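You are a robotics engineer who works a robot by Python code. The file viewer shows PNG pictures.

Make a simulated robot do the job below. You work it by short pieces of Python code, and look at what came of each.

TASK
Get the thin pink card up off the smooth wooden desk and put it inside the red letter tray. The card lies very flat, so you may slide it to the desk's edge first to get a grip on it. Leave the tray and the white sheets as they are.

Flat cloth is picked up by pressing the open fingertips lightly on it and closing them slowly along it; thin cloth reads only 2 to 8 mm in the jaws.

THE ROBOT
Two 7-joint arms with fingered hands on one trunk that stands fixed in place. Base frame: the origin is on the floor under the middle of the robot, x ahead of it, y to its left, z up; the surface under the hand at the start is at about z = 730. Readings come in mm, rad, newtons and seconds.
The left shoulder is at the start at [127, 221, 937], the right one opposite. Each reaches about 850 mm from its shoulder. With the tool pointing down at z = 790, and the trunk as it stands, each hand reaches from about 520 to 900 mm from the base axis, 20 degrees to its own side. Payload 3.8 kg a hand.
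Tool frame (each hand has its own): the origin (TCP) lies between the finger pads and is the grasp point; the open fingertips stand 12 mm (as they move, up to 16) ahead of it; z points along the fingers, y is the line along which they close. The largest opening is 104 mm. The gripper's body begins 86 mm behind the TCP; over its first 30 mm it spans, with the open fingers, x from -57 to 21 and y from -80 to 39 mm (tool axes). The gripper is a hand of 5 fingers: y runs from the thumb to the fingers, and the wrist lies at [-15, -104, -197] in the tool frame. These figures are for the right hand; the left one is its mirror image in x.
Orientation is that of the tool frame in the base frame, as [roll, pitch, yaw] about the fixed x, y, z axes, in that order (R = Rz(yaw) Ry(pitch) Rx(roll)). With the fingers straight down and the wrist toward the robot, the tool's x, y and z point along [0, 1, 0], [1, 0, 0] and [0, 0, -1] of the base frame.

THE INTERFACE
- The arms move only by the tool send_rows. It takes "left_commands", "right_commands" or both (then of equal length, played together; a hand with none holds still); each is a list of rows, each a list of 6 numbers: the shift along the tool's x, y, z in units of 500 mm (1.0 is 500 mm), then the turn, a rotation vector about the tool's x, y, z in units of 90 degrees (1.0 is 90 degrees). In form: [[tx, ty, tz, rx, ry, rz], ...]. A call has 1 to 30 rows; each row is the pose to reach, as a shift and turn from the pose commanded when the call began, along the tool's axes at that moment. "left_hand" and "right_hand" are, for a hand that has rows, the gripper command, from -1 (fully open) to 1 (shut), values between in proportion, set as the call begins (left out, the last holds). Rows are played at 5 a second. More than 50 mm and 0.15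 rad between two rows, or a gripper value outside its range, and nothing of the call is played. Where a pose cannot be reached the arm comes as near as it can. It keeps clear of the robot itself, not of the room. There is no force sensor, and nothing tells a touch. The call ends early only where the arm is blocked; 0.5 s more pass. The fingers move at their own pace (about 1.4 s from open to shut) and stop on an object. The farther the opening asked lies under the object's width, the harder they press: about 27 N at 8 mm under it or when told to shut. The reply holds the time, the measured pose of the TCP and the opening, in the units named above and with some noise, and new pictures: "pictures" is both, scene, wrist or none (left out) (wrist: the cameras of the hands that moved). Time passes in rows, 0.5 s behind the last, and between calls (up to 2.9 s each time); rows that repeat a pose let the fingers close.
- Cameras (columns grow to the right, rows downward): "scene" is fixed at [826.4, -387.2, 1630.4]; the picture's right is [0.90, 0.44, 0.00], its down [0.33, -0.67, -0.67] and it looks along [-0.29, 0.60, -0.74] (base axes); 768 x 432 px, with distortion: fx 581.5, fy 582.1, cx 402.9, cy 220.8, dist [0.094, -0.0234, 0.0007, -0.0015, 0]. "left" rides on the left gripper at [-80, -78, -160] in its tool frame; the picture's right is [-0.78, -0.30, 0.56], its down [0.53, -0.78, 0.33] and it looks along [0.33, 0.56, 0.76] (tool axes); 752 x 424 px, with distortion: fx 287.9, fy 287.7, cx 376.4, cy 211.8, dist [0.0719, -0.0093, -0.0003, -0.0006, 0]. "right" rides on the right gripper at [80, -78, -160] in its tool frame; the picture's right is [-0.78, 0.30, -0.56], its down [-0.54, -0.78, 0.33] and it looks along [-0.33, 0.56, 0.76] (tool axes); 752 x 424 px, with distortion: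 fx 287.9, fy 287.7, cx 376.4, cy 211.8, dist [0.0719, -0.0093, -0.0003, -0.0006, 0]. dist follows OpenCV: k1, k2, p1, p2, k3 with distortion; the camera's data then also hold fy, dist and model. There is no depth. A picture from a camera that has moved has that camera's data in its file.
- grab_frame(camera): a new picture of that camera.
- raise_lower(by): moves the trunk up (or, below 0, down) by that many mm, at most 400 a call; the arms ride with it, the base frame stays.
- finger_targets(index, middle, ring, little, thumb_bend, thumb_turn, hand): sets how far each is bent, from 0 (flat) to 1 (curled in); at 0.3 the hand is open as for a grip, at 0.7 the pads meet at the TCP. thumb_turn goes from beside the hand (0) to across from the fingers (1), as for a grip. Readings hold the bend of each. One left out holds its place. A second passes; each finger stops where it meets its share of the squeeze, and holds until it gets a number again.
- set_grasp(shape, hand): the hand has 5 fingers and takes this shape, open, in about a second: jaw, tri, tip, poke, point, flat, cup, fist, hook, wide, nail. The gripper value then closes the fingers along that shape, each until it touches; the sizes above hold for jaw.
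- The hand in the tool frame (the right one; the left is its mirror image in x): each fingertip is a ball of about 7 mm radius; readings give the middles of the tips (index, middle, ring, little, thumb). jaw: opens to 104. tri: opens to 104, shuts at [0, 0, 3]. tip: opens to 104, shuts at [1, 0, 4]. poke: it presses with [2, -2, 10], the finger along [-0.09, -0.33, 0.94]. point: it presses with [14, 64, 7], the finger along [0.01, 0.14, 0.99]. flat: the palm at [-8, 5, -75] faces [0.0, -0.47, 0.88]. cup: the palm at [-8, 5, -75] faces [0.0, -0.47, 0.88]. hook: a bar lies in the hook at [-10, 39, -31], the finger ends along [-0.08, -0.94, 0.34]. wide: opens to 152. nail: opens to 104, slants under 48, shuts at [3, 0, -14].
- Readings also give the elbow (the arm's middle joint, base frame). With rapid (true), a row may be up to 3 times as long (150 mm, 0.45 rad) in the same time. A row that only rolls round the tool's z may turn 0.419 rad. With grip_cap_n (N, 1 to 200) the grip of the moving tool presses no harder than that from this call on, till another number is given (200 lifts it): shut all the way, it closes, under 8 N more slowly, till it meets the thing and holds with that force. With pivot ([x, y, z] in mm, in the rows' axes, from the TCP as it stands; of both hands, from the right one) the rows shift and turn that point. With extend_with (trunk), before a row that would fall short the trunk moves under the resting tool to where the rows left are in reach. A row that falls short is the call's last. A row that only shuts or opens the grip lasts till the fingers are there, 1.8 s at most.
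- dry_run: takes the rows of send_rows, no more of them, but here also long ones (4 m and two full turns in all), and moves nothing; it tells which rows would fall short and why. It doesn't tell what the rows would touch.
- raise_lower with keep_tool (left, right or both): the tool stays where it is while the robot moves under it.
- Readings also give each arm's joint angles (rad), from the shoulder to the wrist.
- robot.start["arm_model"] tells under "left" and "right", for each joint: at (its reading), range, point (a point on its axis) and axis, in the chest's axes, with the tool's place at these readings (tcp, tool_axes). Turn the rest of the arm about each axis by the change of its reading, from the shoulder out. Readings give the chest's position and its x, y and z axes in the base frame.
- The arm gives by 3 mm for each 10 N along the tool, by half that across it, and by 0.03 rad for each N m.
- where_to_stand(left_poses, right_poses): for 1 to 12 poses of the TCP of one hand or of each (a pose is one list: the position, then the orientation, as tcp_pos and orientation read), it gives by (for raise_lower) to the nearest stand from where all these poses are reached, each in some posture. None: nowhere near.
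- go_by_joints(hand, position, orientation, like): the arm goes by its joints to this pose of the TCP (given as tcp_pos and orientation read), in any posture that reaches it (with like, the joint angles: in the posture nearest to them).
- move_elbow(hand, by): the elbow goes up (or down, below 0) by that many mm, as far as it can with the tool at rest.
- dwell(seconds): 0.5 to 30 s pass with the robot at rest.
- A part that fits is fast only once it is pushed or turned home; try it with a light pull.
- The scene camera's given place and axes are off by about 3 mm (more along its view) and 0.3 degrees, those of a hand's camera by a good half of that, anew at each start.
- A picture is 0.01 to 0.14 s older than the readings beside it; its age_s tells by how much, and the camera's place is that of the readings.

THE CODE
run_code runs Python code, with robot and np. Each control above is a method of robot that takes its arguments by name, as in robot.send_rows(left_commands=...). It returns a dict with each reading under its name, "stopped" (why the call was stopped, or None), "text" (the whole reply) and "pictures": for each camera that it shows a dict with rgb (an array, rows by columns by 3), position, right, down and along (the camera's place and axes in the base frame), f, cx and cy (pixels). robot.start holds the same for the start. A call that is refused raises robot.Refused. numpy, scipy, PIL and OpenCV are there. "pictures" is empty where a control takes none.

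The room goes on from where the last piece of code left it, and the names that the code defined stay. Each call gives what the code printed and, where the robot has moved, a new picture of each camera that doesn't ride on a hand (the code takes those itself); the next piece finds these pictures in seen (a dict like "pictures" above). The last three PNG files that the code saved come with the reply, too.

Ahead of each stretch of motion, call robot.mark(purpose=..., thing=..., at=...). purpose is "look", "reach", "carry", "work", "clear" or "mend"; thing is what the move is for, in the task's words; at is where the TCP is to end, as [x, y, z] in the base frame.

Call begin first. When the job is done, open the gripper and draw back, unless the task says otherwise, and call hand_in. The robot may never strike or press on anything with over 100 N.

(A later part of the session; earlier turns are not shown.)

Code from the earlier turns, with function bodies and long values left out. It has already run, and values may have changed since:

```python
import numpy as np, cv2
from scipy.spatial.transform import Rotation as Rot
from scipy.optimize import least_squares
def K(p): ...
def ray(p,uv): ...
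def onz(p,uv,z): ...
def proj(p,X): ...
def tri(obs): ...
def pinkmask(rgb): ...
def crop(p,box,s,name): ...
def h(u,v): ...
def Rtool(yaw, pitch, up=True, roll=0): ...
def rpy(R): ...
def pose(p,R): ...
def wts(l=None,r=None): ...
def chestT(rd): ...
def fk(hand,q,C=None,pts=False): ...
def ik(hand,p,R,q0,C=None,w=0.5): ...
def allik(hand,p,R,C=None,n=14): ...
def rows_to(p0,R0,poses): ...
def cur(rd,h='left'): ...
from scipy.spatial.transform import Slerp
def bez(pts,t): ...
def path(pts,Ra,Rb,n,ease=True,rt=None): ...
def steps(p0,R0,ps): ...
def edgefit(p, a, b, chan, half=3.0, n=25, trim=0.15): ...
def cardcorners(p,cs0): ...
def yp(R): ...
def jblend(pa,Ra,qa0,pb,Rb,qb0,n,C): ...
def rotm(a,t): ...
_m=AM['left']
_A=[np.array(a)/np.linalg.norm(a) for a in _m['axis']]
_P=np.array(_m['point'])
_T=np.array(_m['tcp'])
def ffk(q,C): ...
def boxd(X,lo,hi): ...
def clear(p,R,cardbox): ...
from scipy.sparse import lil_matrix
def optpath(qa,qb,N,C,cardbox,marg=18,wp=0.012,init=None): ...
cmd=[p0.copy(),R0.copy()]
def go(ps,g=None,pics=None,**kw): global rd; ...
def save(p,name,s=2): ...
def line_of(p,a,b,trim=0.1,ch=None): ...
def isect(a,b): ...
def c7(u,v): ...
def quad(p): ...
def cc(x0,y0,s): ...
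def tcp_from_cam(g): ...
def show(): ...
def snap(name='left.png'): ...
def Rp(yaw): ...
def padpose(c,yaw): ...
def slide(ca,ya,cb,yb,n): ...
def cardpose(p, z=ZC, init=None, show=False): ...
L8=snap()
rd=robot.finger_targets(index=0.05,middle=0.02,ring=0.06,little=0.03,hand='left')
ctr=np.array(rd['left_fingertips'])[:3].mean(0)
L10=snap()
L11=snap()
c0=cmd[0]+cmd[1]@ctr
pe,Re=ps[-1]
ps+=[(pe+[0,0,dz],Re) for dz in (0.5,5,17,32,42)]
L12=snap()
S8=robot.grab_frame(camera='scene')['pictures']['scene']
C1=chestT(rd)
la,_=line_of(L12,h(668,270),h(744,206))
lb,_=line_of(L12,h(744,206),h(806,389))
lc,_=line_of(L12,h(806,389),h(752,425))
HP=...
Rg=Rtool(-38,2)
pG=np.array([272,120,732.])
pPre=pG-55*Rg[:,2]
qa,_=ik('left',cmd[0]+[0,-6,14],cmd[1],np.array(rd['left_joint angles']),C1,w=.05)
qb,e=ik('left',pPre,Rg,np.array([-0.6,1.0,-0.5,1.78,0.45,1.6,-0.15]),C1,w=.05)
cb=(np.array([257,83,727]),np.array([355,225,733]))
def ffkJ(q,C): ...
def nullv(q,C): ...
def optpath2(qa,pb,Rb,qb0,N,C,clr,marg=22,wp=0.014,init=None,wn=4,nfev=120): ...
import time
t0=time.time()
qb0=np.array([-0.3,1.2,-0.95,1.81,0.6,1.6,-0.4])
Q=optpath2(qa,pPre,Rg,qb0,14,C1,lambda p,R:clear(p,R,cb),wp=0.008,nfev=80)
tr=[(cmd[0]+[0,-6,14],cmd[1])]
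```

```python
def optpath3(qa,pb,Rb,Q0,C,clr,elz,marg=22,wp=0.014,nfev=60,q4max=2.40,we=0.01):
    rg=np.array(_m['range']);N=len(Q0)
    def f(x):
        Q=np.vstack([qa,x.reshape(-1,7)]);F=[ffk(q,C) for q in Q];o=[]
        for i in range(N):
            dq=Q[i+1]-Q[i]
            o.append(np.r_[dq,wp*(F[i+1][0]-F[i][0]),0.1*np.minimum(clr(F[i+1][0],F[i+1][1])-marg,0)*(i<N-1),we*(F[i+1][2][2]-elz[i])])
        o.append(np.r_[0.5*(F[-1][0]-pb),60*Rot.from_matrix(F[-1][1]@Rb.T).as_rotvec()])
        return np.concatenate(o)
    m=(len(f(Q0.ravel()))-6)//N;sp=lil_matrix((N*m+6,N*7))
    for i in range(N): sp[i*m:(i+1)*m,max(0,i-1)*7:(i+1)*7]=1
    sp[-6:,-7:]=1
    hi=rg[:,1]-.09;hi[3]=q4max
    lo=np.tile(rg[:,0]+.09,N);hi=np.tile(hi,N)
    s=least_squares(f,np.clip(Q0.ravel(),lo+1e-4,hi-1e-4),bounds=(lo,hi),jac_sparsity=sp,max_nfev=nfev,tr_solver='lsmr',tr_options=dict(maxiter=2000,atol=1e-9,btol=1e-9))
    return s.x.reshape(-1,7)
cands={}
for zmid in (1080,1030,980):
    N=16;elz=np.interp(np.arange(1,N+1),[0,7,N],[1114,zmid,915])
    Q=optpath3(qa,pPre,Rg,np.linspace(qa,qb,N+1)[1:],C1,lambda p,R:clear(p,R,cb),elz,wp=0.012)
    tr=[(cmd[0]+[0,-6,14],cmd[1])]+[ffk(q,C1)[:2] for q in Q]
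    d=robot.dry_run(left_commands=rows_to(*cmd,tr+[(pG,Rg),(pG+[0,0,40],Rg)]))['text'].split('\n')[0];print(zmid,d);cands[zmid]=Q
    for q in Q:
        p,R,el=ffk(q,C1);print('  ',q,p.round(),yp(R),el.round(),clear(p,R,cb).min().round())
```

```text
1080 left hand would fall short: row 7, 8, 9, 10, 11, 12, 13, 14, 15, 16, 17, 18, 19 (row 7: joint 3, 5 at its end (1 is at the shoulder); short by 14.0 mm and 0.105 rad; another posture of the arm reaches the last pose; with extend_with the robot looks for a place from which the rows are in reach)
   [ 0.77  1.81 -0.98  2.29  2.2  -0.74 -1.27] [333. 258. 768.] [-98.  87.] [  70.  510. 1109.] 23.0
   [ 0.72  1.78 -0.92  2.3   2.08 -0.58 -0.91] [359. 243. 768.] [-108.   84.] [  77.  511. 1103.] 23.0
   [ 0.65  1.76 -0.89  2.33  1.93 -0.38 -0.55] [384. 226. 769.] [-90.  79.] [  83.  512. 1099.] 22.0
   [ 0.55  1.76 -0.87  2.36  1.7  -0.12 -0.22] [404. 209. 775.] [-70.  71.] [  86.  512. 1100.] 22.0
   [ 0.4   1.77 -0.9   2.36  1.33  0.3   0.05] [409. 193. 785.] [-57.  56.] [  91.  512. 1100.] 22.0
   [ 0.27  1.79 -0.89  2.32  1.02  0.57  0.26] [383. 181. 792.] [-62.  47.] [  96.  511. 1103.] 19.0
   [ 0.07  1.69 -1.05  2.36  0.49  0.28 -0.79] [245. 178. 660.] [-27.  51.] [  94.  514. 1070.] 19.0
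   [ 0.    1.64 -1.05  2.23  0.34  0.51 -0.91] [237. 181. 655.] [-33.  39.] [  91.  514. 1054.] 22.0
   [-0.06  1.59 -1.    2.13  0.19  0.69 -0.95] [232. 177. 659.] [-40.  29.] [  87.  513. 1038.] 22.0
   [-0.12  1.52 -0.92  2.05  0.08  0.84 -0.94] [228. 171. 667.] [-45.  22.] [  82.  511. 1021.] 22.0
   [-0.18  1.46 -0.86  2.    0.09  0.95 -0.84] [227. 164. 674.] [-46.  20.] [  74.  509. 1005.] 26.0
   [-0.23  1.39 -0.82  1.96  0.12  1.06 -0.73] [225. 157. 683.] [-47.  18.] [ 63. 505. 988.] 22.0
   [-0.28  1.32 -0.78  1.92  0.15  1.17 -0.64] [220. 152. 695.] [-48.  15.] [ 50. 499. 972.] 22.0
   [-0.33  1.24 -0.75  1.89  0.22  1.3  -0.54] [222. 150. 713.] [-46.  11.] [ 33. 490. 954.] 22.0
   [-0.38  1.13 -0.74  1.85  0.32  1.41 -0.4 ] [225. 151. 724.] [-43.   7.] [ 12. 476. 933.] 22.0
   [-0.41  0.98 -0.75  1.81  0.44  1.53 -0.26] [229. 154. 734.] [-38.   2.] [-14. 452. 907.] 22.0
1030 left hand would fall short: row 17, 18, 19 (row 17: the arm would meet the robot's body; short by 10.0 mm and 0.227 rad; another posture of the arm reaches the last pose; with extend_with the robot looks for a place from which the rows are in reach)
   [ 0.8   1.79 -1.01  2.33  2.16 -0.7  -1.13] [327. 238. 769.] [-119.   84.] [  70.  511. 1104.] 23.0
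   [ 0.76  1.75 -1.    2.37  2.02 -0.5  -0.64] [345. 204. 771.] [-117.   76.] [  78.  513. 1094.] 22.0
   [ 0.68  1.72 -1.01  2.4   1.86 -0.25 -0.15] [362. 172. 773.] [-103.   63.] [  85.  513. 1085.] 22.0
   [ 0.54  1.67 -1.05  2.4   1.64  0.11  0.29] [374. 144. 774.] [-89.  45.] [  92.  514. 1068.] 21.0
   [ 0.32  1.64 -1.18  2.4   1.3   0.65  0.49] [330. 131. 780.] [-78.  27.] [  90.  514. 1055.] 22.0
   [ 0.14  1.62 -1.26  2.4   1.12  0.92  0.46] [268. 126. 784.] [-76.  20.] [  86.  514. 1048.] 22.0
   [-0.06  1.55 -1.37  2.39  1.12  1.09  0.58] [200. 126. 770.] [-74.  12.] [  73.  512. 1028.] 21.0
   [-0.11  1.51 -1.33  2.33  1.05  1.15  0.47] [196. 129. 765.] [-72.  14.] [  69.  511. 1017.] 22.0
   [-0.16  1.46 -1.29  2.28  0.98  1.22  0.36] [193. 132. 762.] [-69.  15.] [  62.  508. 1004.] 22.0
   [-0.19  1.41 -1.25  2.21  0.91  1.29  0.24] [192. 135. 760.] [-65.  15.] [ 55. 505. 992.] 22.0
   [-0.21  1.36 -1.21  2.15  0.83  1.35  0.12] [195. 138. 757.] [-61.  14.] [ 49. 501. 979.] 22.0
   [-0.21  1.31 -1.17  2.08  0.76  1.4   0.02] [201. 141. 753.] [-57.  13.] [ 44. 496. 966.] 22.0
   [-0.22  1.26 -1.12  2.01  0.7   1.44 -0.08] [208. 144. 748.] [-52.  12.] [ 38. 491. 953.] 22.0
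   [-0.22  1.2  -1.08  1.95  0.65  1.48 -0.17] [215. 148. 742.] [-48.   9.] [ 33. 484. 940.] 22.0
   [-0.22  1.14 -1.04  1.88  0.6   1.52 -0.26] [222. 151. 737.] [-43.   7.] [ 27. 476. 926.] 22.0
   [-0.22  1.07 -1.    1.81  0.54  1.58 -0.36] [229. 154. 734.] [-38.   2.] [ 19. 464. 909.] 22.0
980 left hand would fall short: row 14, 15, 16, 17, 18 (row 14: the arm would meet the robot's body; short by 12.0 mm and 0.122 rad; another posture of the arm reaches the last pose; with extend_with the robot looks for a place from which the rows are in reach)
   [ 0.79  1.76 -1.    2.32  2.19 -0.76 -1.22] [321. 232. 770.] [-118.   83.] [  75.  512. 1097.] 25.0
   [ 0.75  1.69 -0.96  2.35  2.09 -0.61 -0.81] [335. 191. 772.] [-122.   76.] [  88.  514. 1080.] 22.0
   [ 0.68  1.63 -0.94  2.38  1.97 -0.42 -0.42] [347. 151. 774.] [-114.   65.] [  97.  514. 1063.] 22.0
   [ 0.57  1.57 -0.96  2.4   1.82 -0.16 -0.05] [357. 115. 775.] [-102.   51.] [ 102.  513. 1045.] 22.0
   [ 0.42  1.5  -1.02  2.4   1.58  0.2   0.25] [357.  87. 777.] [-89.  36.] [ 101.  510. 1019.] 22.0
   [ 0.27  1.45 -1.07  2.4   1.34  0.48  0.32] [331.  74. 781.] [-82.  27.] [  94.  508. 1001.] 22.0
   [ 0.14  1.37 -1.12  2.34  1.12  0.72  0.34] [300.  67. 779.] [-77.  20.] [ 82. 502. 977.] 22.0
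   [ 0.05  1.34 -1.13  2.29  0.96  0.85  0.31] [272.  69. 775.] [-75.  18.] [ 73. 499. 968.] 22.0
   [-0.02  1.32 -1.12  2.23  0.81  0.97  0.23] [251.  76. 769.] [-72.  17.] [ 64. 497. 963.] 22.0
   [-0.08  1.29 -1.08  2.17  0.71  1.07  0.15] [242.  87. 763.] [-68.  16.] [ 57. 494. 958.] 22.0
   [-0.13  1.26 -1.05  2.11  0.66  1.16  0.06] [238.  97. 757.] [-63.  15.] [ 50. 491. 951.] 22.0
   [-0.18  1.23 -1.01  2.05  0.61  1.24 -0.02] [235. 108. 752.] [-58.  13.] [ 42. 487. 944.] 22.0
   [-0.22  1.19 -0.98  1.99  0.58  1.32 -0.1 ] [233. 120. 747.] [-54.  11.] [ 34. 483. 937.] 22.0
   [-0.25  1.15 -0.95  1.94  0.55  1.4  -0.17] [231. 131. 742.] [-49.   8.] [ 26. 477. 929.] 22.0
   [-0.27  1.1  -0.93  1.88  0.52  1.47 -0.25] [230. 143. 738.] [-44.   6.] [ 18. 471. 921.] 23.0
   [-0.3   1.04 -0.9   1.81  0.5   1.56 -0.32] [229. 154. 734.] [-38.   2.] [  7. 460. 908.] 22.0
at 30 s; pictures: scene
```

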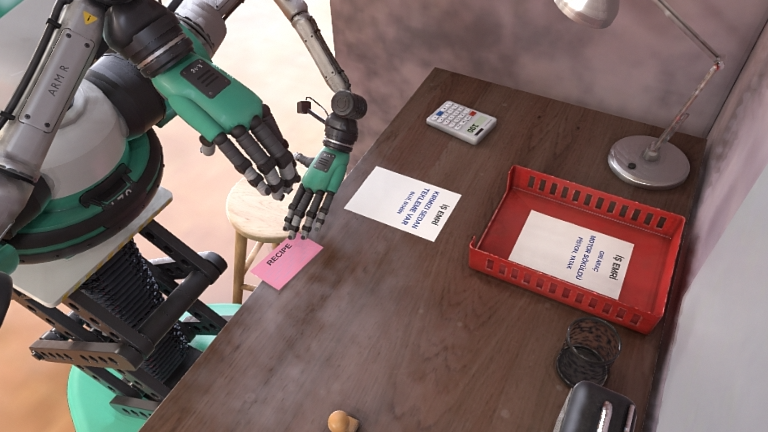

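```python
print('same pose as before',wts([pose([228,160,730],Rtool(-30,5))]),wts([pose([268,130,730],Rtool(-30,5))]))
tr0=[(cmd[0]+[0,-6,14],cmd[1])]+[ffk(q,C1)[:2] for q in cands[1030][:9]]
for yaw in (-38,-45,-52,-60):
  for back in (0,25,50):
    R=Rtool(yaw,2);p=pG-back*R[:,2]
    print(yaw,back,'thumb',(p+R@[-99,-56,-62]).round(),'cam',(p+R@[-80,-78,-160]).round(),robot.dry_run(left_commands=rows_to(*cmd,tr0+[(np.array([240,170,750.]),Rtool(-60,10)),(p,R)]))['text'].split('\n')[0][:110])
crop(S8,(0,130,260,432),4,'a.png')
for z in (660,700,740): print(z,onz(S8,(172,195),z),onz(S8,(50,306),z),onz(S8,(160,187),z))
```

```text
same pose as before {'by': -100.0} {'by': -100.0}
-38 0 thumb [161.  81. 678.] cam [ 95. 157. 660.] left hand would fall short: row 12 (row 12: the arm would meet the robot's body; short by 55.0 mm and 0.384 ra
-38 25 thumb [141.  97. 679.] cam [ 75. 172. 661.] left hand would fall short: row 12 (row 12: the arm would meet the robot's body; short by 35.0 mm and 0.384 ra
-38 50 thumb [121. 112. 680.] cam [ 55. 188. 661.] left hand would fall short: row 12 (row 12: the arm would meet the robot's body; short by 22.0 mm and 0.367 ra
-45 0 thumb [157.  95. 678.] cam [100. 178. 660.] left hand would fall short: row 12 (row 12: the arm would meet the robot's body; short by 54.0 mm and 0.279 ra
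-45 25 thumb [139. 113. 679.] cam [ 83. 196. 661.] left hand would fall short: row 12 (row 12: the arm would meet the robot's body; short by 33.0 mm and 0.262 ra
-45 50 thumb [121. 131. 680.] cam [ 65. 214. 661.] left hand would fall short: row 12 (row 12: the arm would meet the robot's body; short by 18.0 mm and 0.244 ra
-52 0 thumb [155. 109. 678.] cam [109. 199. 660.] left hand would fall short: row 12 (row 12: the arm would meet the robot's body; short by 52.0 mm and 0.175 ra
-52 25 thumb [139. 129. 679.] cam [ 93. 219. 661.] left hand would fall short: row 12 (row 12: the arm would meet the robot's body; short by 32.0 mm and 0.175 ra
-52 50 thumb [124. 149. 680.] cam [ 78. 238. 661.] left hand would fall short: row 12 (row 12: the arm would meet the robot's body; short by 14.0 mm and 0.157 ra
-60 0 thumb [154. 126. 678.] cam [121. 221. 660.] left hand would fall short: row 12 (row 12: the arm would meet the robot's body; short by 51.0 mm and 0.122 ra
-60 25 thumb [142. 147. 679.] cam [109. 242. 661.] left hand would fall short: row 12 (row 12: the arm would meet the robot's body; short by 28.0 mm and 0.105 ra
-60 50 thumb [129. 169. 680.] cam [ 96. 264. 661.] left hand would fall short: row 12 (row 12: the arm would meet the robot's body; short by 8.0 mm and 0.052 rad
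660 [-72.78 238.01 660.  ] [-73.32 -97.84 660.  ] [-114.77  246.45  660.  ]
700 [-35.72 212.24 700.  ] [ -36.23 -109.76  700.  ] [-75.97 220.33 700.  ]
740 [  1.34 186.47 740.  ] [   0.86 -121.69  740.  ] [-37.18 194.22 740.  ]
at 30 s; pictures: scene, a.png
```

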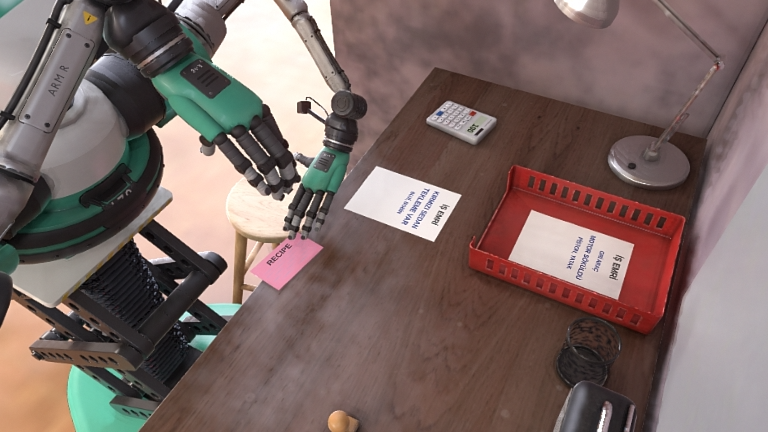

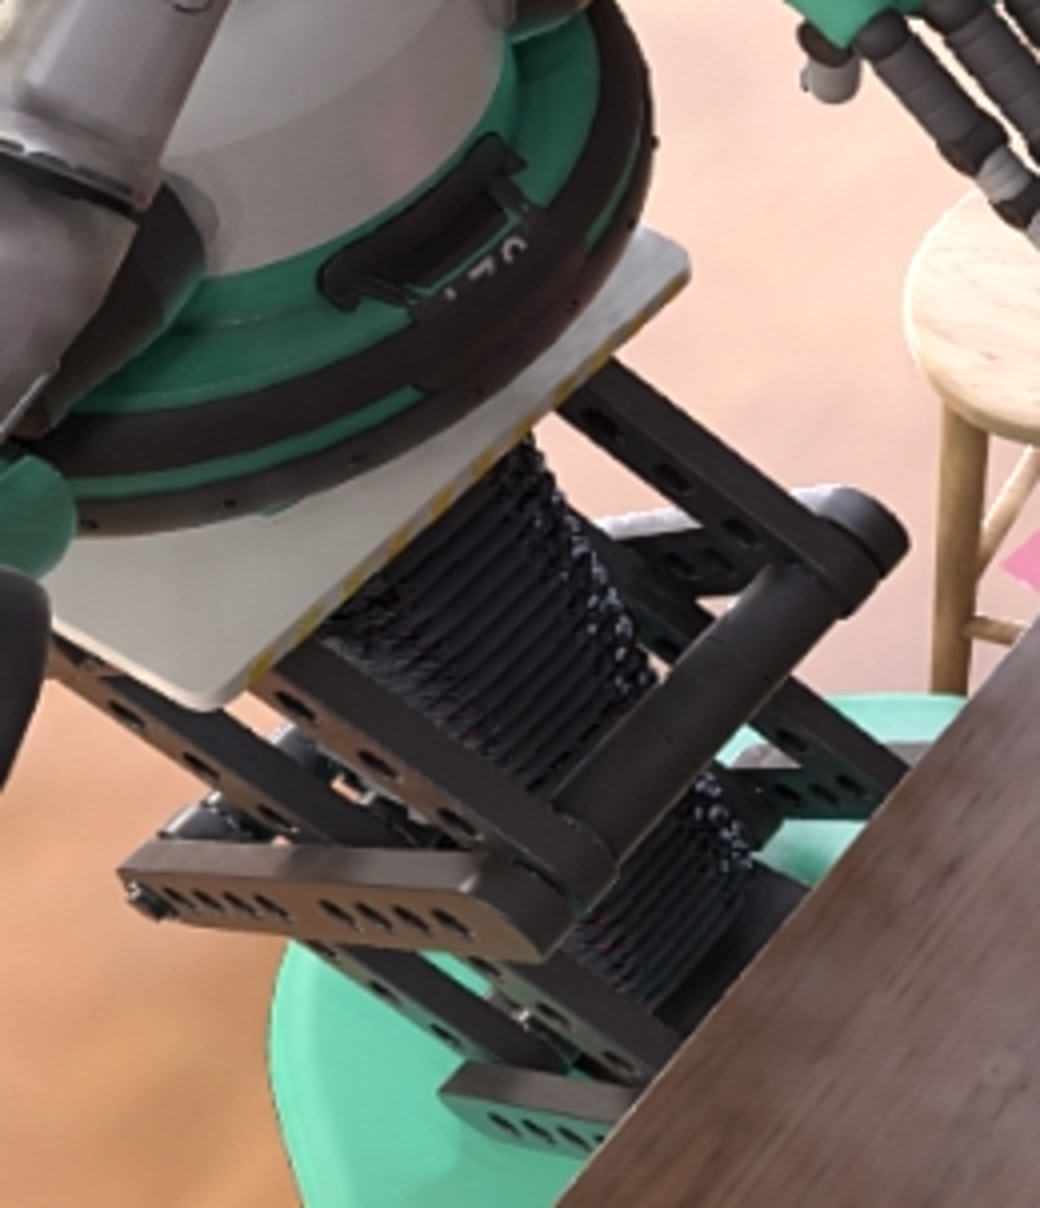

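```python
print(tri([(L11,h(1010,65)),(L12,h(985,125))]))
print(tri([(L12,h(985,125)),(S8,(221,262))]),tri([(L11,h(1010,65)),(S8,(221,262))]))
print('lower',tri([(L8,h(1265,330)),(L10,h(1280,295)),(L11,h(1125,328)),(L12,h(1090,340))]))
for y in (130,150,170):
    d=ray(S8,(221,262));print(S8['position']+d*(y-S8['position'][1])/d[1]); d=ray(S8,(140,357));print('   ',S8['position']+d*(-y-S8['position'][1])/d[1])
crop(L12,(380,0,752,220),4,'a.png')
crop(S8,(270,80,370,170),8,'b.png');p,R=cur(rd);print((proj(S8,[p+R@[-80,-78,-160],p+R@[15,-104,-197]])-[270,80])*8)
```

```text
(array([160.75, 162.92, 714.64]), [array([ 0.6, -2.8]), array([-0.2,  2.1])])
(array([151.82, 121.32, 674.56]), [array([-3.2,  7.5]), array([-3. , -1.6])]) (array([156.28, 119.77, 676.72]), [array([-3.2,  6. ]), array([-2. , -0.9])])
lower (array([136.69,  95.94, 393.42]), [array([ 0.5, -0.6]), array([0.7, 0. ]), array([1.5, 0.5]), array([-2. ,  0.2])])
[147.72 130.   657.03]
    [ 205.68 -130.    729.53]
[121.48 150.   619.38]
    [ 253.95 -150.    799.58]
[ 95.24 170.   581.74]
    [ 302.22 -170.    869.64]
[[261.22 259.1 ]
 [622.03 188.52]]
at 30 s; pictures: a.png, b.png
```

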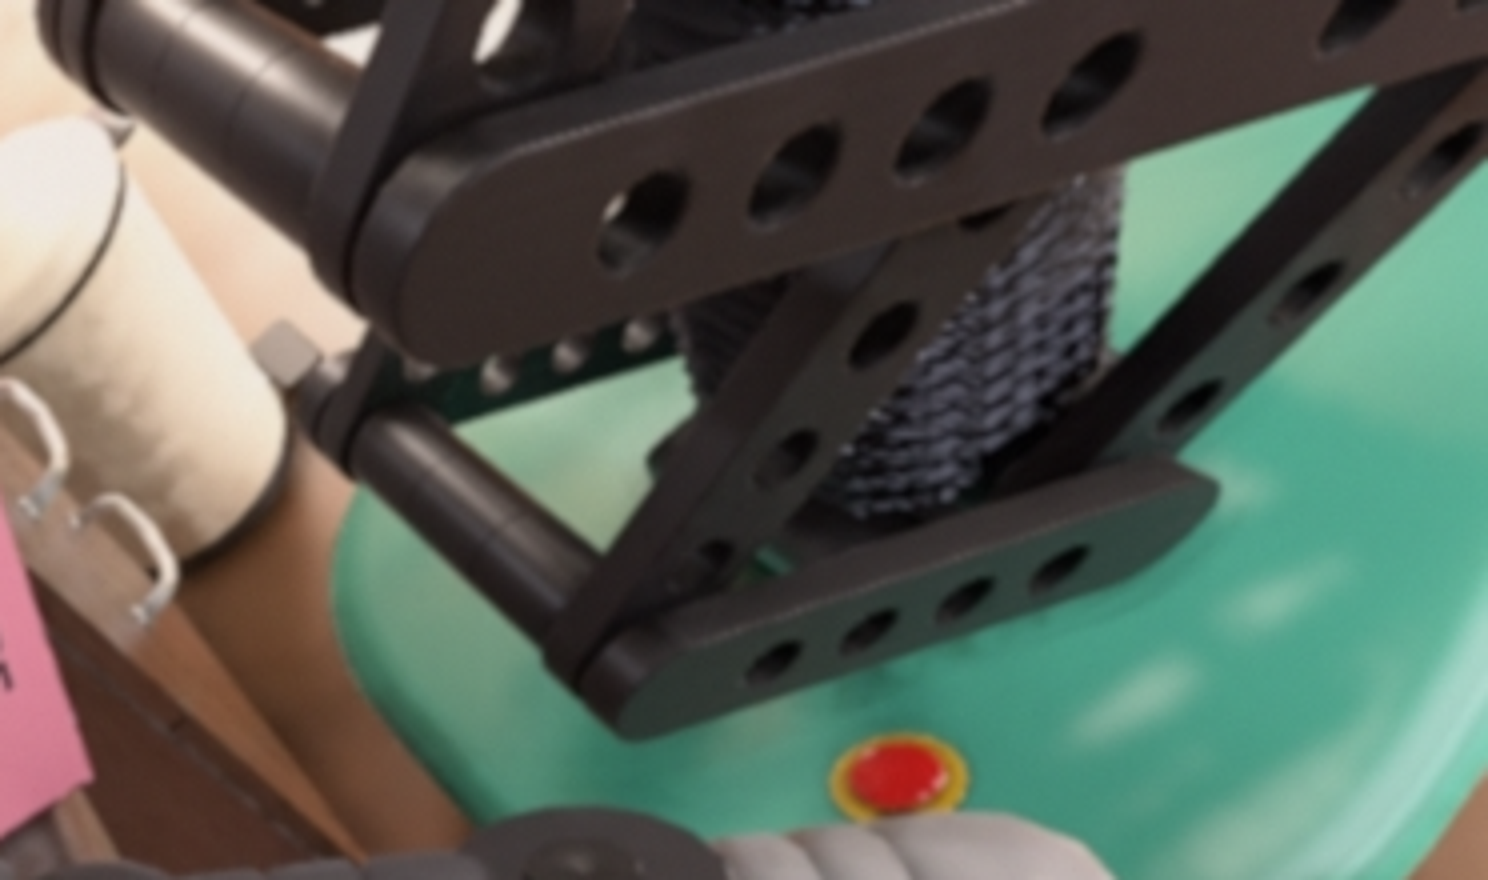

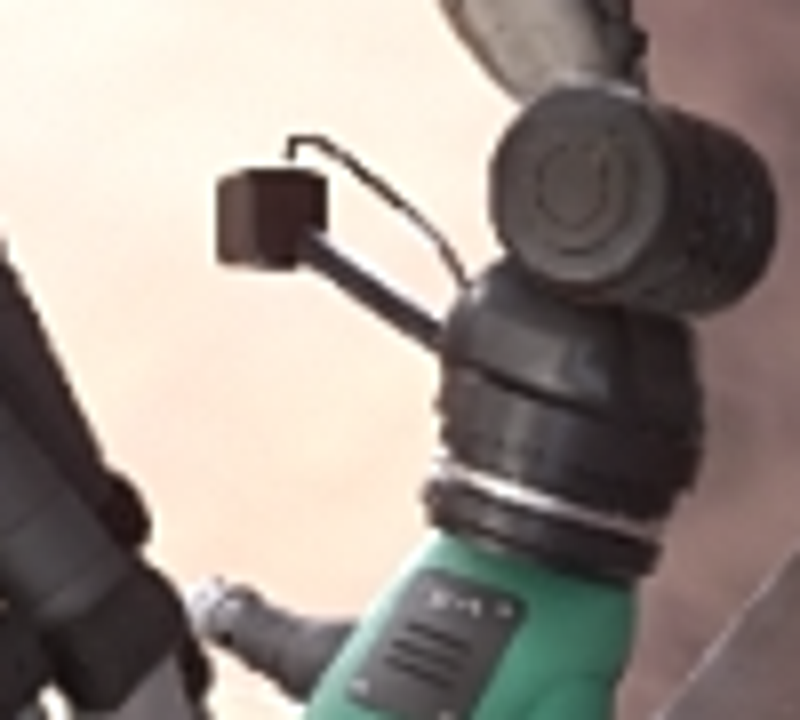

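```python
Rg=Rtool(-46,2);pG=np.array([272,120,732.]);pPre=pG-58*Rg[:,2]
HPa=HP.copy();HPb=np.delete(HP,[5,6,7],0)
def clear2(p,R,late):
    H=HPa.copy()
    if late: H[5:8]=H[4]
    X=p+H[:,:3]@R.T
    d=np.minimum(boxd(X,np.array([288,-600,690]),np.array([1000,900,731])),boxd(X,*cb))
    d=np.minimum(d,boxd(X,np.array([-200,-122,300]),np.array([187,122,702]))-12)
    d=np.minimum(d,boxd(X,np.array([-200,-157,740]),np.array([60,157,900]))-12)
    return d-H[:,3]
def optpath4(qa,pb,Rb,Q0,C,elz,nlate,marg=20,wp=0.012,nfev=70,q4max=2.40,we=0.01):
    rg=np.array(_m['range']);N=len(Q0)
    def f(x):
        Q=np.vstack([qa,x.reshape(-1,7)]);F=[ffk(q,C) for q in Q];o=[]
        for i in range(N):
            dq=Q[i+1]-Q[i];j=max(i-1,0)
            o.append(np.r_[dq,wp*(F[i+1][0]-F[i][0]),0.03*(F[i+1][0]-2*F[i][0]+F[j][0])*(i>0),1.5*(dq-(Q[i]-Q[j]))*(i>0),0.1*np.minimum(clear2(F[i+1][0],F[i+1][1],i>=nlate)-marg,0)*(i<N-1),we*(F[i+1][2][2]-elz[i])])
        o.append(np.r_[0.5*(F[-1][0]-pb),60*Rot.from_matrix(F[-1][1]@Rb.T).as_rotvec()])
        return np.concatenate(o)
    m=(len(f(Q0.ravel()))-6)//N;sp=lil_matrix((N*m+6,N*7))
    for i in range(N): sp[i*m:(i+1)*m,max(0,i-2)*7:(i+1)*7]=1
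    sp[-6:,-7:]=1
    hi=rg[:,1]-.09;hi[3]=q4max
    lo=np.tile(rg[:,0]+.09,N);hi=np.tile(hi,N)
    s=least_squares(f,np.clip(Q0.ravel(),lo+1e-4,hi-1e-4),bounds=(lo,hi),jac_sparsity=sp,max_nfev=nfev,tr_solver='lsmr',tr_options=dict(maxiter=2000,atol=1e-9,btol=1e-9))
    return s.x.reshape(-1,7)
N=20
Qi=np.vstack([qa,cands[1030]]);ti=np.r_[0,np.cumsum(np.linalg.norm(np.diff(Qi,axis=0),axis=1))];ti/=ti[-1]
Q0=np.array([np.interp(np.linspace(0,1,N+1)[1:],ti,Qi[:,j]) for j in range(7)]).T
elz=np.interp(np.arange(1,N+1),[0,10,N],[1114,1045,920])
Q=optpath4(qa,pPre,Rg,Q0,C1,elz,13)
tr=[(cmd[0]+[0,-6,14],cmd[1])]+[ffk(q,C1)[:2] for q in Q]
for i,q in enumerate(Q):
    p,R,el=ffk(q,C1);print(i+2,q,p.round(),yp(R),el.round(),clear2(p,R,False).min().round(),clear2(p,R,True).min().round())
print(steps(*cmd,tr));print(robot.dry_run(left_commands=rows_to(*cmd,tr))['text'])
```

```text
2 [ 0.84  1.82 -1.05  2.3   2.24 -0.79 -1.38] [320. 255. 770.] [-91.  86.] [  64.  510. 1109.] 23.0 23.0
3 [ 0.85  1.79 -1.06  2.32  2.18 -0.68 -1.12] [333. 236. 770.] [-109.   83.] [  69.  512. 1101.] 23.0 24.0
4 [ 0.86  1.76 -1.08  2.34  2.12 -0.56 -0.88] [346. 218. 771.] [-111.   79.] [  73.  513. 1094.] 22.0 24.0
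5 [ 0.85  1.74 -1.1   2.36  2.05 -0.44 -0.63] [357. 201. 772.] [-107.   73.] [  77.  513. 1088.] 21.0 22.0
6 [ 0.84  1.72 -1.13  2.37  1.98 -0.31 -0.39] [367. 185. 773.] [-102.   66.] [  80.  514. 1082.] 20.0 22.0
7 [ 0.81  1.7  -1.17  2.38  1.9  -0.16 -0.17] [375. 170. 774.] [-96.  59.] [  83.  514. 1077.] 20.0 23.0
8 [ 0.77  1.68 -1.21  2.39  1.81  0.01  0.03] [379. 157. 774.] [-90.  51.] [  85.  514. 1071.] 20.0 23.0
9 [ 0.71  1.66 -1.25  2.4   1.71  0.19  0.19] [379. 147. 775.] [-84.  43.] [  88.  514. 1064.] 20.0 21.0
10 [ 0.64  1.63 -1.3   2.4   1.61  0.38  0.29] [374. 140. 776.] [-79.  36.] [  90.  514. 1055.] 20.0 20.0
11 [ 0.57  1.6  -1.35  2.39  1.51  0.58  0.33] [362. 136. 778.] [-74.  30.] [  91.  514. 1046.] 20.0 21.0
12 [ 0.5   1.57 -1.39  2.38  1.42  0.76  0.35] [347. 134. 781.] [-70.  24.] [  91.  513. 1034.] 20.0 22.0
13 [ 0.43  1.53 -1.43  2.36  1.34  0.92  0.34] [330. 134. 783.] [-67.  20.] [  90.  511. 1021.] 21.0 24.0
14 [ 0.37  1.49 -1.46  2.33  1.25  1.07  0.32] [311. 135. 785.] [-64.  16.] [  88.  509. 1009.] 20.0 24.0
15 [ 0.32  1.44 -1.49  2.28  1.16  1.19  0.28] [292. 137. 784.] [-61.  13.] [ 85. 507. 996.] 17.0 22.0
16 [ 0.27  1.4  -1.51  2.23  1.07  1.3   0.23] [274. 141. 782.] [-59.  10.] [ 82. 504. 984.] 16.0 20.0
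17 [ 0.24  1.36 -1.52  2.16  0.99  1.4   0.17] [257. 144. 778.] [-58.   8.] [ 79. 500. 972.] 20.0 20.0
18 [ 0.22  1.32 -1.52  2.08  0.9   1.48  0.09] [245. 148. 770.] [-56.   7.] [ 77. 496. 960.] 14.0 20.0
19 [ 0.21  1.27 -1.5   1.98  0.81  1.55 -0.03] [237. 153. 759.] [-53.   6.] [ 76. 491. 947.] -11.0 20.0
20 [ 0.2   1.22 -1.48  1.89  0.72  1.61 -0.18] [233. 157. 746.] [-50.   5.] [ 75. 485. 934.] -11.0 20.0
21 [ 0.21  1.17 -1.45  1.78  0.62  1.66 -0.34] [232. 162. 734.] [-46.   2.] [ 76. 479. 922.] -10.0 21.0
(np.float64(22.958513319043494), 0.24370117926983326)
left hand would fall short: row 21 (row 21: the arm would meet the robot's body; short by 9.0 mm and 0.157 rad; the last pose is in reach with the trunk moved by -100.0 mm; with extend_with the robot looks for a place from which the rows are in reach)
left fingertips at the last pose, as now bent (base frame): [[214.0, 168.0, 826.0], [231.0, 181.0, 838.0], [246.0, 196.0, 826.0], [249.0, 224.0, 810.0], [117.0, 141.0, 680.0]]
at 30 s; pictures: scene
```

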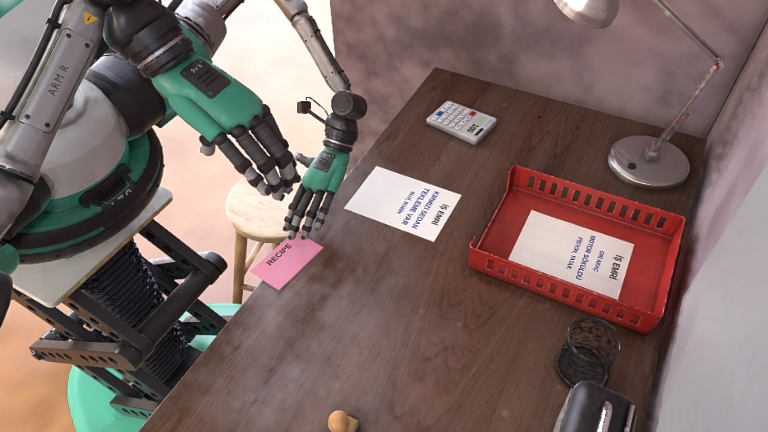

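```python
def resample(p0,R0,ps,dmax=22,amax=0.135,ease=True):
    a=[(p0,R0)]+list(ps);Pp=np.array([x[0] for x in a]);Rs_=Rot.from_matrix([x[1] for x in a])
    w=np.maximum(np.linalg.norm(np.diff(Pp,axis=0),axis=1)/dmax,(Rs_[:-1].inv()*Rs_[1:]).magnitude()/amax);s=np.r_[0,np.cumsum(w)]
    n=int(np.ceil(s[-1]))+(1 if ease else 0)
    inc=np.ones(n)
    if ease: inc[0]=0.6;inc[-1]=0.4
    t=np.minimum(np.cumsum(inc)/inc.sum()*s[-1],s[-1]);sl=Slerp(s,Rs_)
    return [(np.array([np.interp(u,s,Pp[:,j]) for j in range(3)]),sl(u).as_matrix()) for u in t]
tr2=[(p+[0,0,5*(i<15)],R) for i,(p,R) in enumerate(tr[:20])]
ps=[(cmd[0]+[0,-2,13],cmd[1])]+resample(cmd[0]+[0,-2,13],cmd[1],tr2[0:],dmax=24)
print(len(ps),steps(*cmd,ps));d=robot.dry_run(left_commands=rows_to(*cmd,ps))['text'];print(d)
if d.startswith('every') and len(ps)<=30:
    robot.mark(purpose="reach",thing="pink card's overhanging corner",at=[272,120,732])
    go(ps,g=0.27);L13=snap()
```

```text
26 (np.float64(23.485064072772463), 0.13223618902590728)
every row is in reach
left fingertips at the last pose, as now bent (base frame): [[235.0, 175.0, 839.0], [255.0, 188.0, 845.0], [267.0, 201.0, 829.0], [267.0, 227.0, 810.0], [109.0, 137.0, 720.0]]
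steps [23.48  0.13]
t 36.6 stopped None p [235.4 160.  746.4] err [ 2.41  2.87 -0.08] rerr [ 0.09 -0.14  0.3 ] w 36.9
q [0.726, 1.178, -2.093, 1.878, 0.853, 1.735, -0.302] el [128.7, 479.9, 934.4] chest [41.3, 0.6, 1073.2] bend [0.55, 0.55, 0.55, 0.55, 0.56, 1.0]
tips [[-6.7, 25.9, 3.6], [10.8, 26.1, 3.6], [27.5, 26.2, 0.2], [42.9, 28.6, -11.6], [-0.4, -27.0, 3.4]]
tips base [[238.7, 155.3, 772.8], [251.5, 166.6, 768.9], [261.4, 180.1, 765.5], [265.4, 199.2, 765.3], [231.2, 154.8, 720.0]]
camTCP [234.95 158.24 746.14] err [ 1.95  1.11 -0.35] [ 0.03 -0.18  0.22]
at 37 s; pictures: scene, left.png
```

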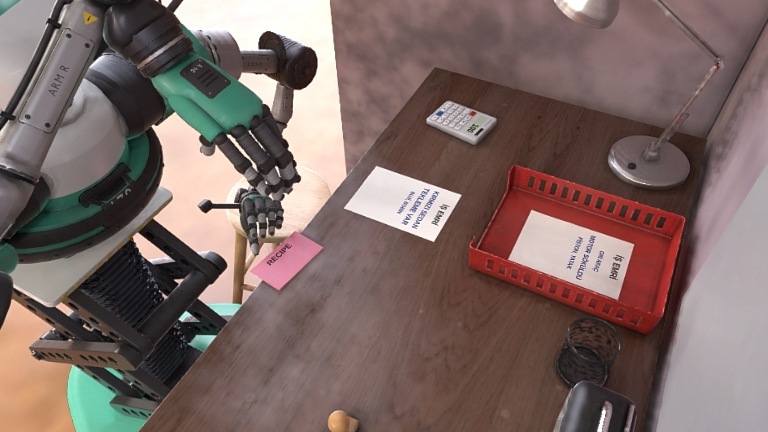

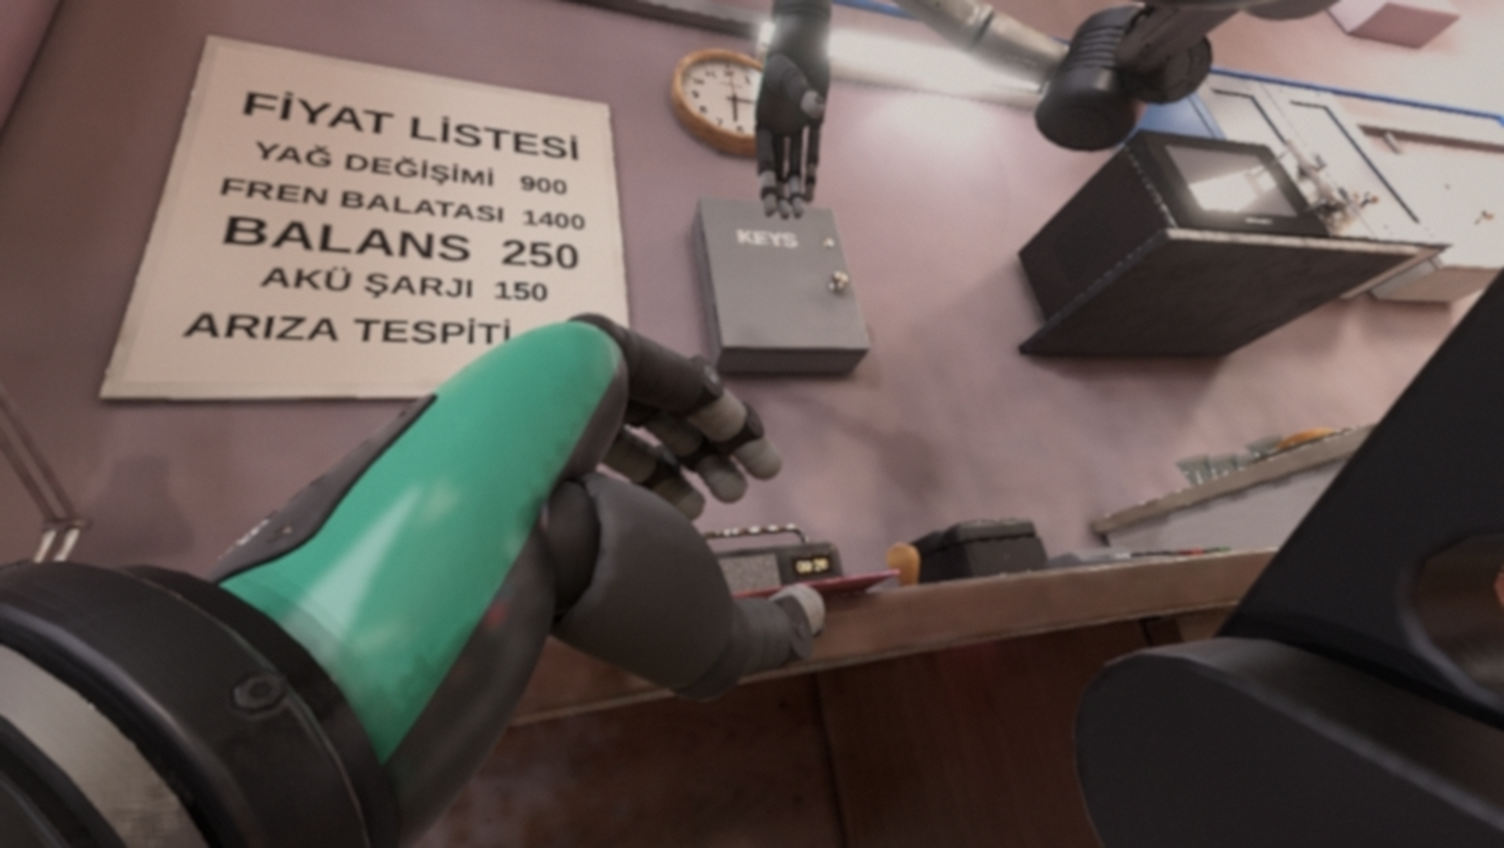

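```python
def onx(p,uv,x):
    d=ray(p,uv);return p['position']+d*(x-p['position'][0])/d[0]
crop(L13,(350,260,510,340),8,'a.png')
print('corner',onx(L13,h(899,570),258.3),tri([(L13,h(899,570)),(L12,isect(la,lb))]))
print('desk top',[onx(L13,h(*u),288.8) for u in [(900,588),(1100,566),(1270,550)]],'bottom',[onx(L13,h(*u),288.8) for u in [(520,722),(900,652),(1200,609)]])
print(proj(L13,[[258,96.8,732.3],[262,120,732.3],[266,150,732.3],[288.8,120,730.5]])*2+.5)
off=np.array([2.0,2.0,-0.3])
ps=path([cmd[0],np.array([236,155,732.])-off,pG-25*Rg[:,2]-off,pG-off],cmd[1],Rg,6,rt=lambda t:t*1.6)
print(robot.dry_run(left_commands=rows_to(*cmd,ps+[(pG+[0,0,40],Rg)]))['text'])
```

```text
corner [258.3   99.13 733.45] (array([257.88,  99.21, 733.57]), [array([ 0.1, -0.3]), array([0.1, 0.2])])
desk top [array([288.8 ,  82.61, 730.41]), array([288.8 , -28.5 , 729.95]), array([ 288.8 , -141.7 ,  728.83])] bottom [array([288.8 , 236.71, 704.52]), array([288.8 ,  90.34, 705.33]), array([288.8 , -76.54, 704.95])]
[[905.44 572.21]
 [847.26 580.44]
 [770.4  591.24]
 [822.19 597.38]]
every row is in reach
left fingertips at the last pose, as now bent (base frame): [[272.0, 114.0, 798.0], [284.0, 126.0, 798.0], [293.0, 140.0, 798.0], [296.0, 160.0, 801.0], [275.0, 121.0, 745.0]]
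at 37 s; pictures: scene, a.png
```

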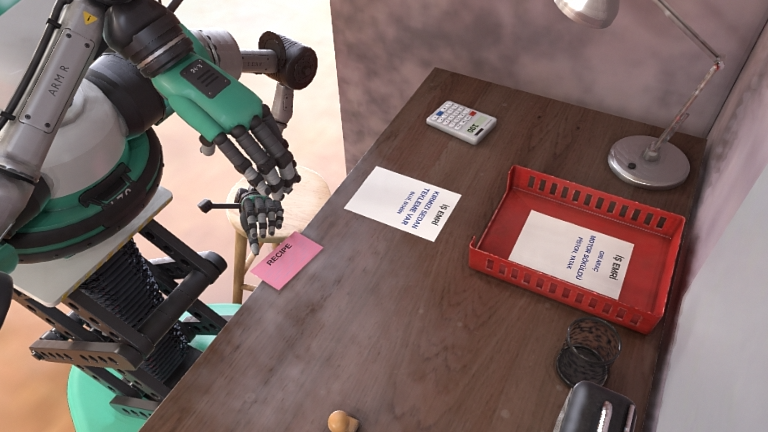

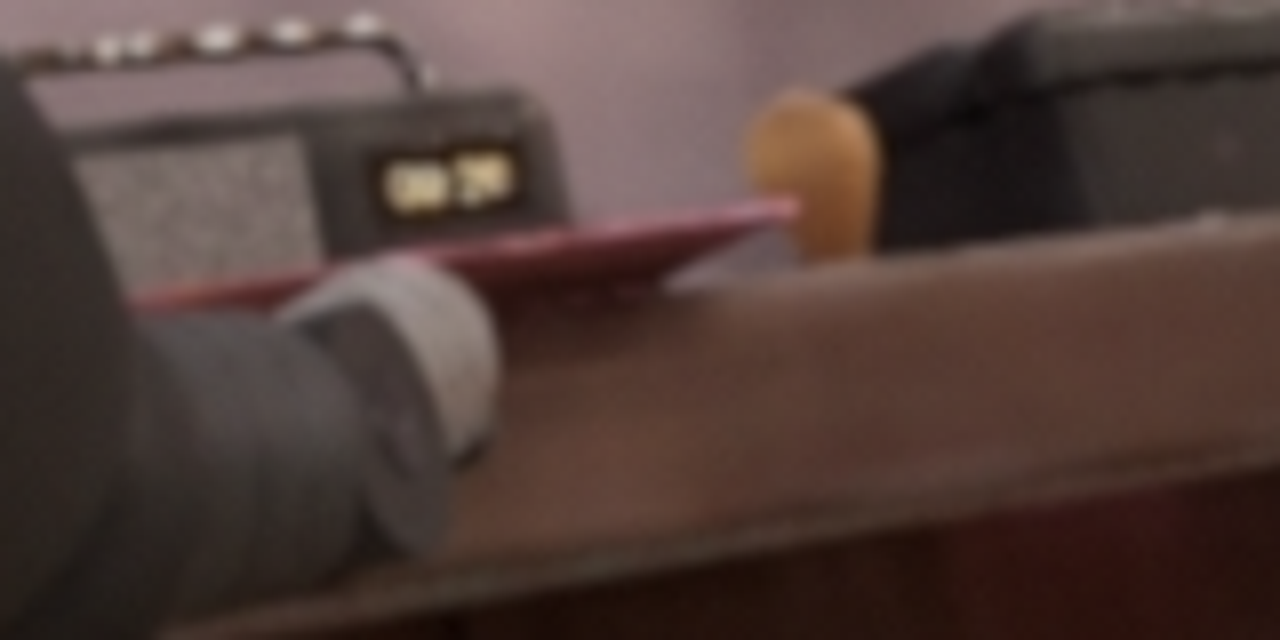

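```python
pG=np.array([272.5,121,732.3])
ps=path([cmd[0],np.array([236,155,732.])-off,pG-25*Rg[:,2]-off,pG-off],cmd[1],Rg,6,rt=lambda t:t*1.6)
go(ps);L14=snap();crop(L14,(330,200,480,350),6,'a.png')
S9=robot.grab_frame(camera='scene')['pictures']['scene'];crop(S9,(225,195,335,305),8,'b.png')
```

```text
steps [13.96  0.08]
t 38.2 stopped None p [273.5 120.3 731. ] err [ 3.   1.3 -1.6] rerr [-0.07  0.01 -0.05] w 36.9
q [0.74, 1.044, -1.995, 1.784, 0.843, 1.669, -0.487] el [151.0, 459.9, 908.0] chest [41.3, 0.6, 1073.2] bend [0.55, 0.55, 0.55, 0.55, 0.56, 1.0]
tips [[-6.7, 25.9, 3.6], [10.8, 26.1, 3.6], [27.5, 26.2, 0.2], [42.9, 28.6, -11.6], [-0.4, -27.0, 3.4]]
tips base [[271.8, 112.4, 756.8], [284.4, 124.6, 757.0], [294.1, 138.6, 757.2], [297.0, 157.7, 759.9], [274.9, 118.2, 703.9]]
camTCP [273.52 119.56 732.32] err [ 3.02  0.56 -0.28] [-0.18  0.1   0.16]
at 38 s; pictures: scene, left.png, a.png, b.png
```

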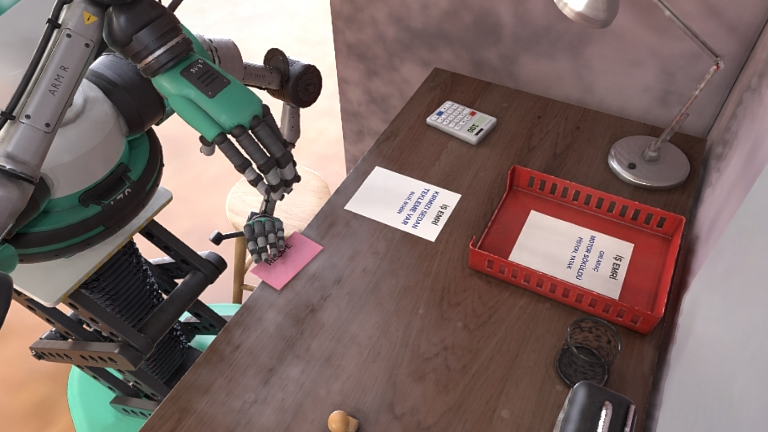

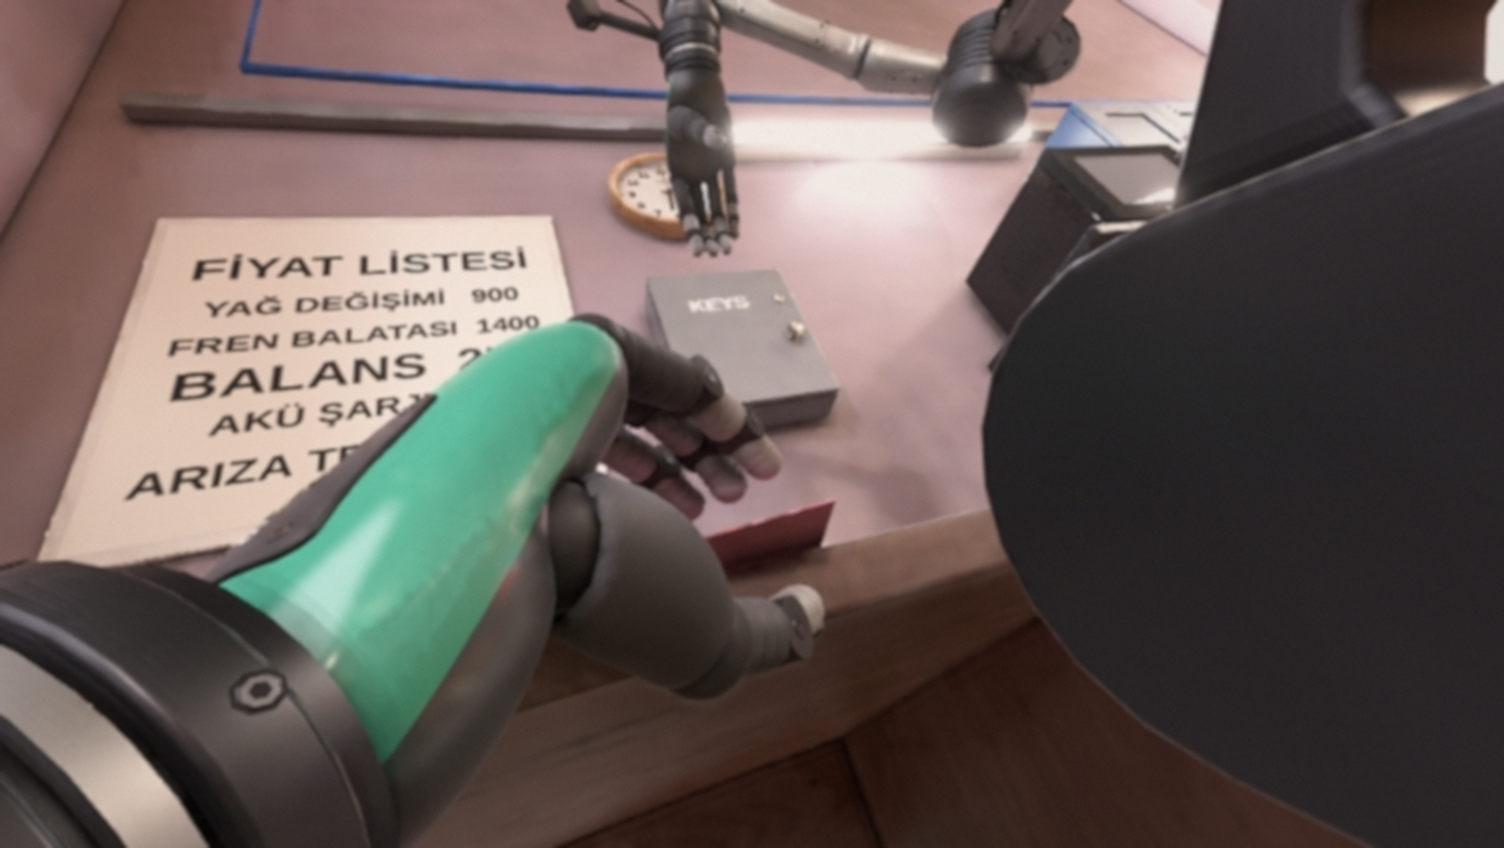

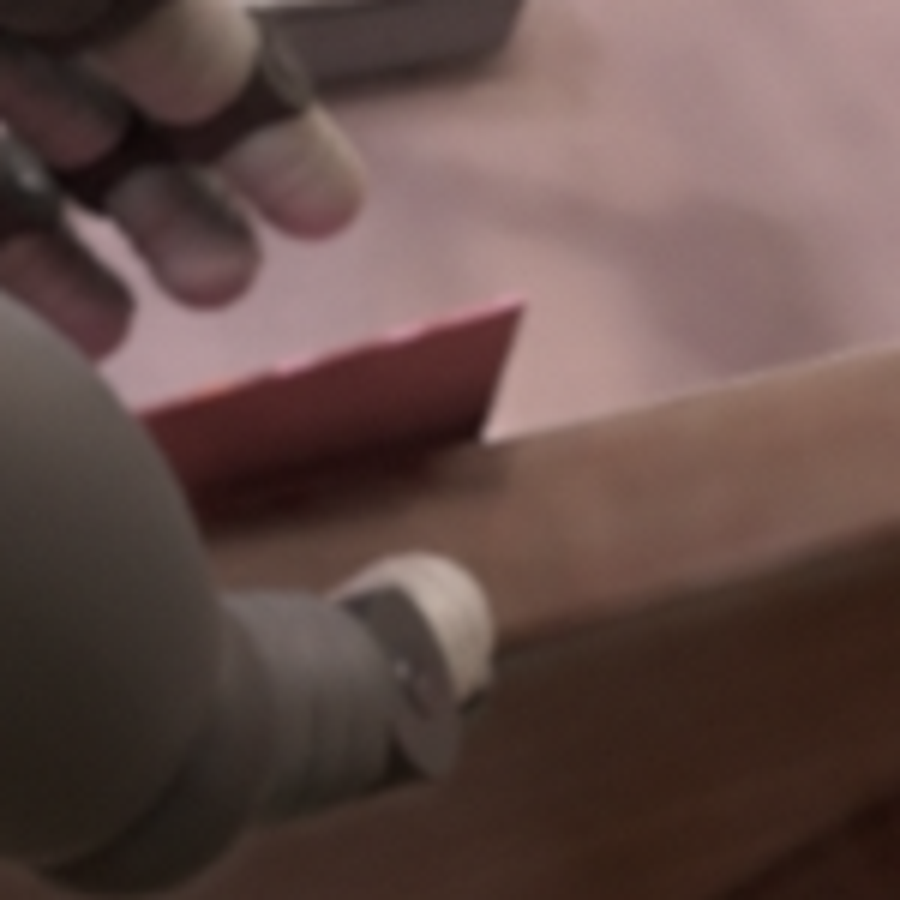

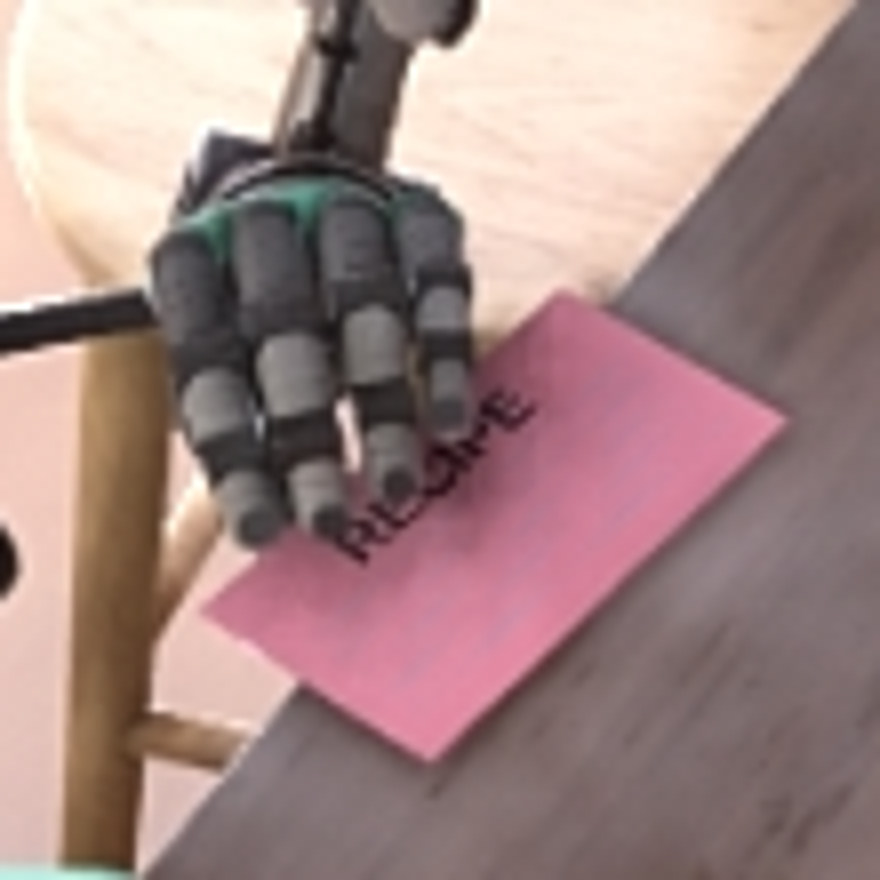

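```python
go([(cmd[0],cmd[1])],g=1,grip_cap_n=8);L15=snap();crop(L15,(330,200,480,350),6,'a.png')
S10=robot.grab_frame(camera='scene')['pictures']['scene'];crop(S10,(225,195,335,305),8,'b.png')
```

```text
steps [0. 0.]
t 39.9 stopped None p [273.6 120.7 733.1] err [3.1 1.7 0.5] rerr [-0.19 -0.11  0.  ] w 0.1
q [0.74, 1.045, -1.995, 1.785, 0.843, 1.67, -0.487] el [151.0, 459.9, 908.0] chest [41.1, 0.6, 1073.3] bend [0.69, 0.7, 0.7, 0.71, 0.7, 1.0]
tips [[-6.1, 5.2, 5.5], [10.6, 4.7, 5.2], [27.8, 5.3, 2.2], [43.9, 3.7, -11.5], [-0.3, -9.7, 2.9]]
tips base [[273.1, 112.4, 738.1], [284.9, 124.2, 737.6], [295.2, 138.3, 738.3], [297.3, 159.4, 737.1], [275.2, 118.6, 723.3]]
camTCP [272.65 119.88 733.05] err [2.15 0.88 0.45] [-0.29 -0.2   0.08]
at 40 s; pictures: scene, left.png, a.png, b.png
```

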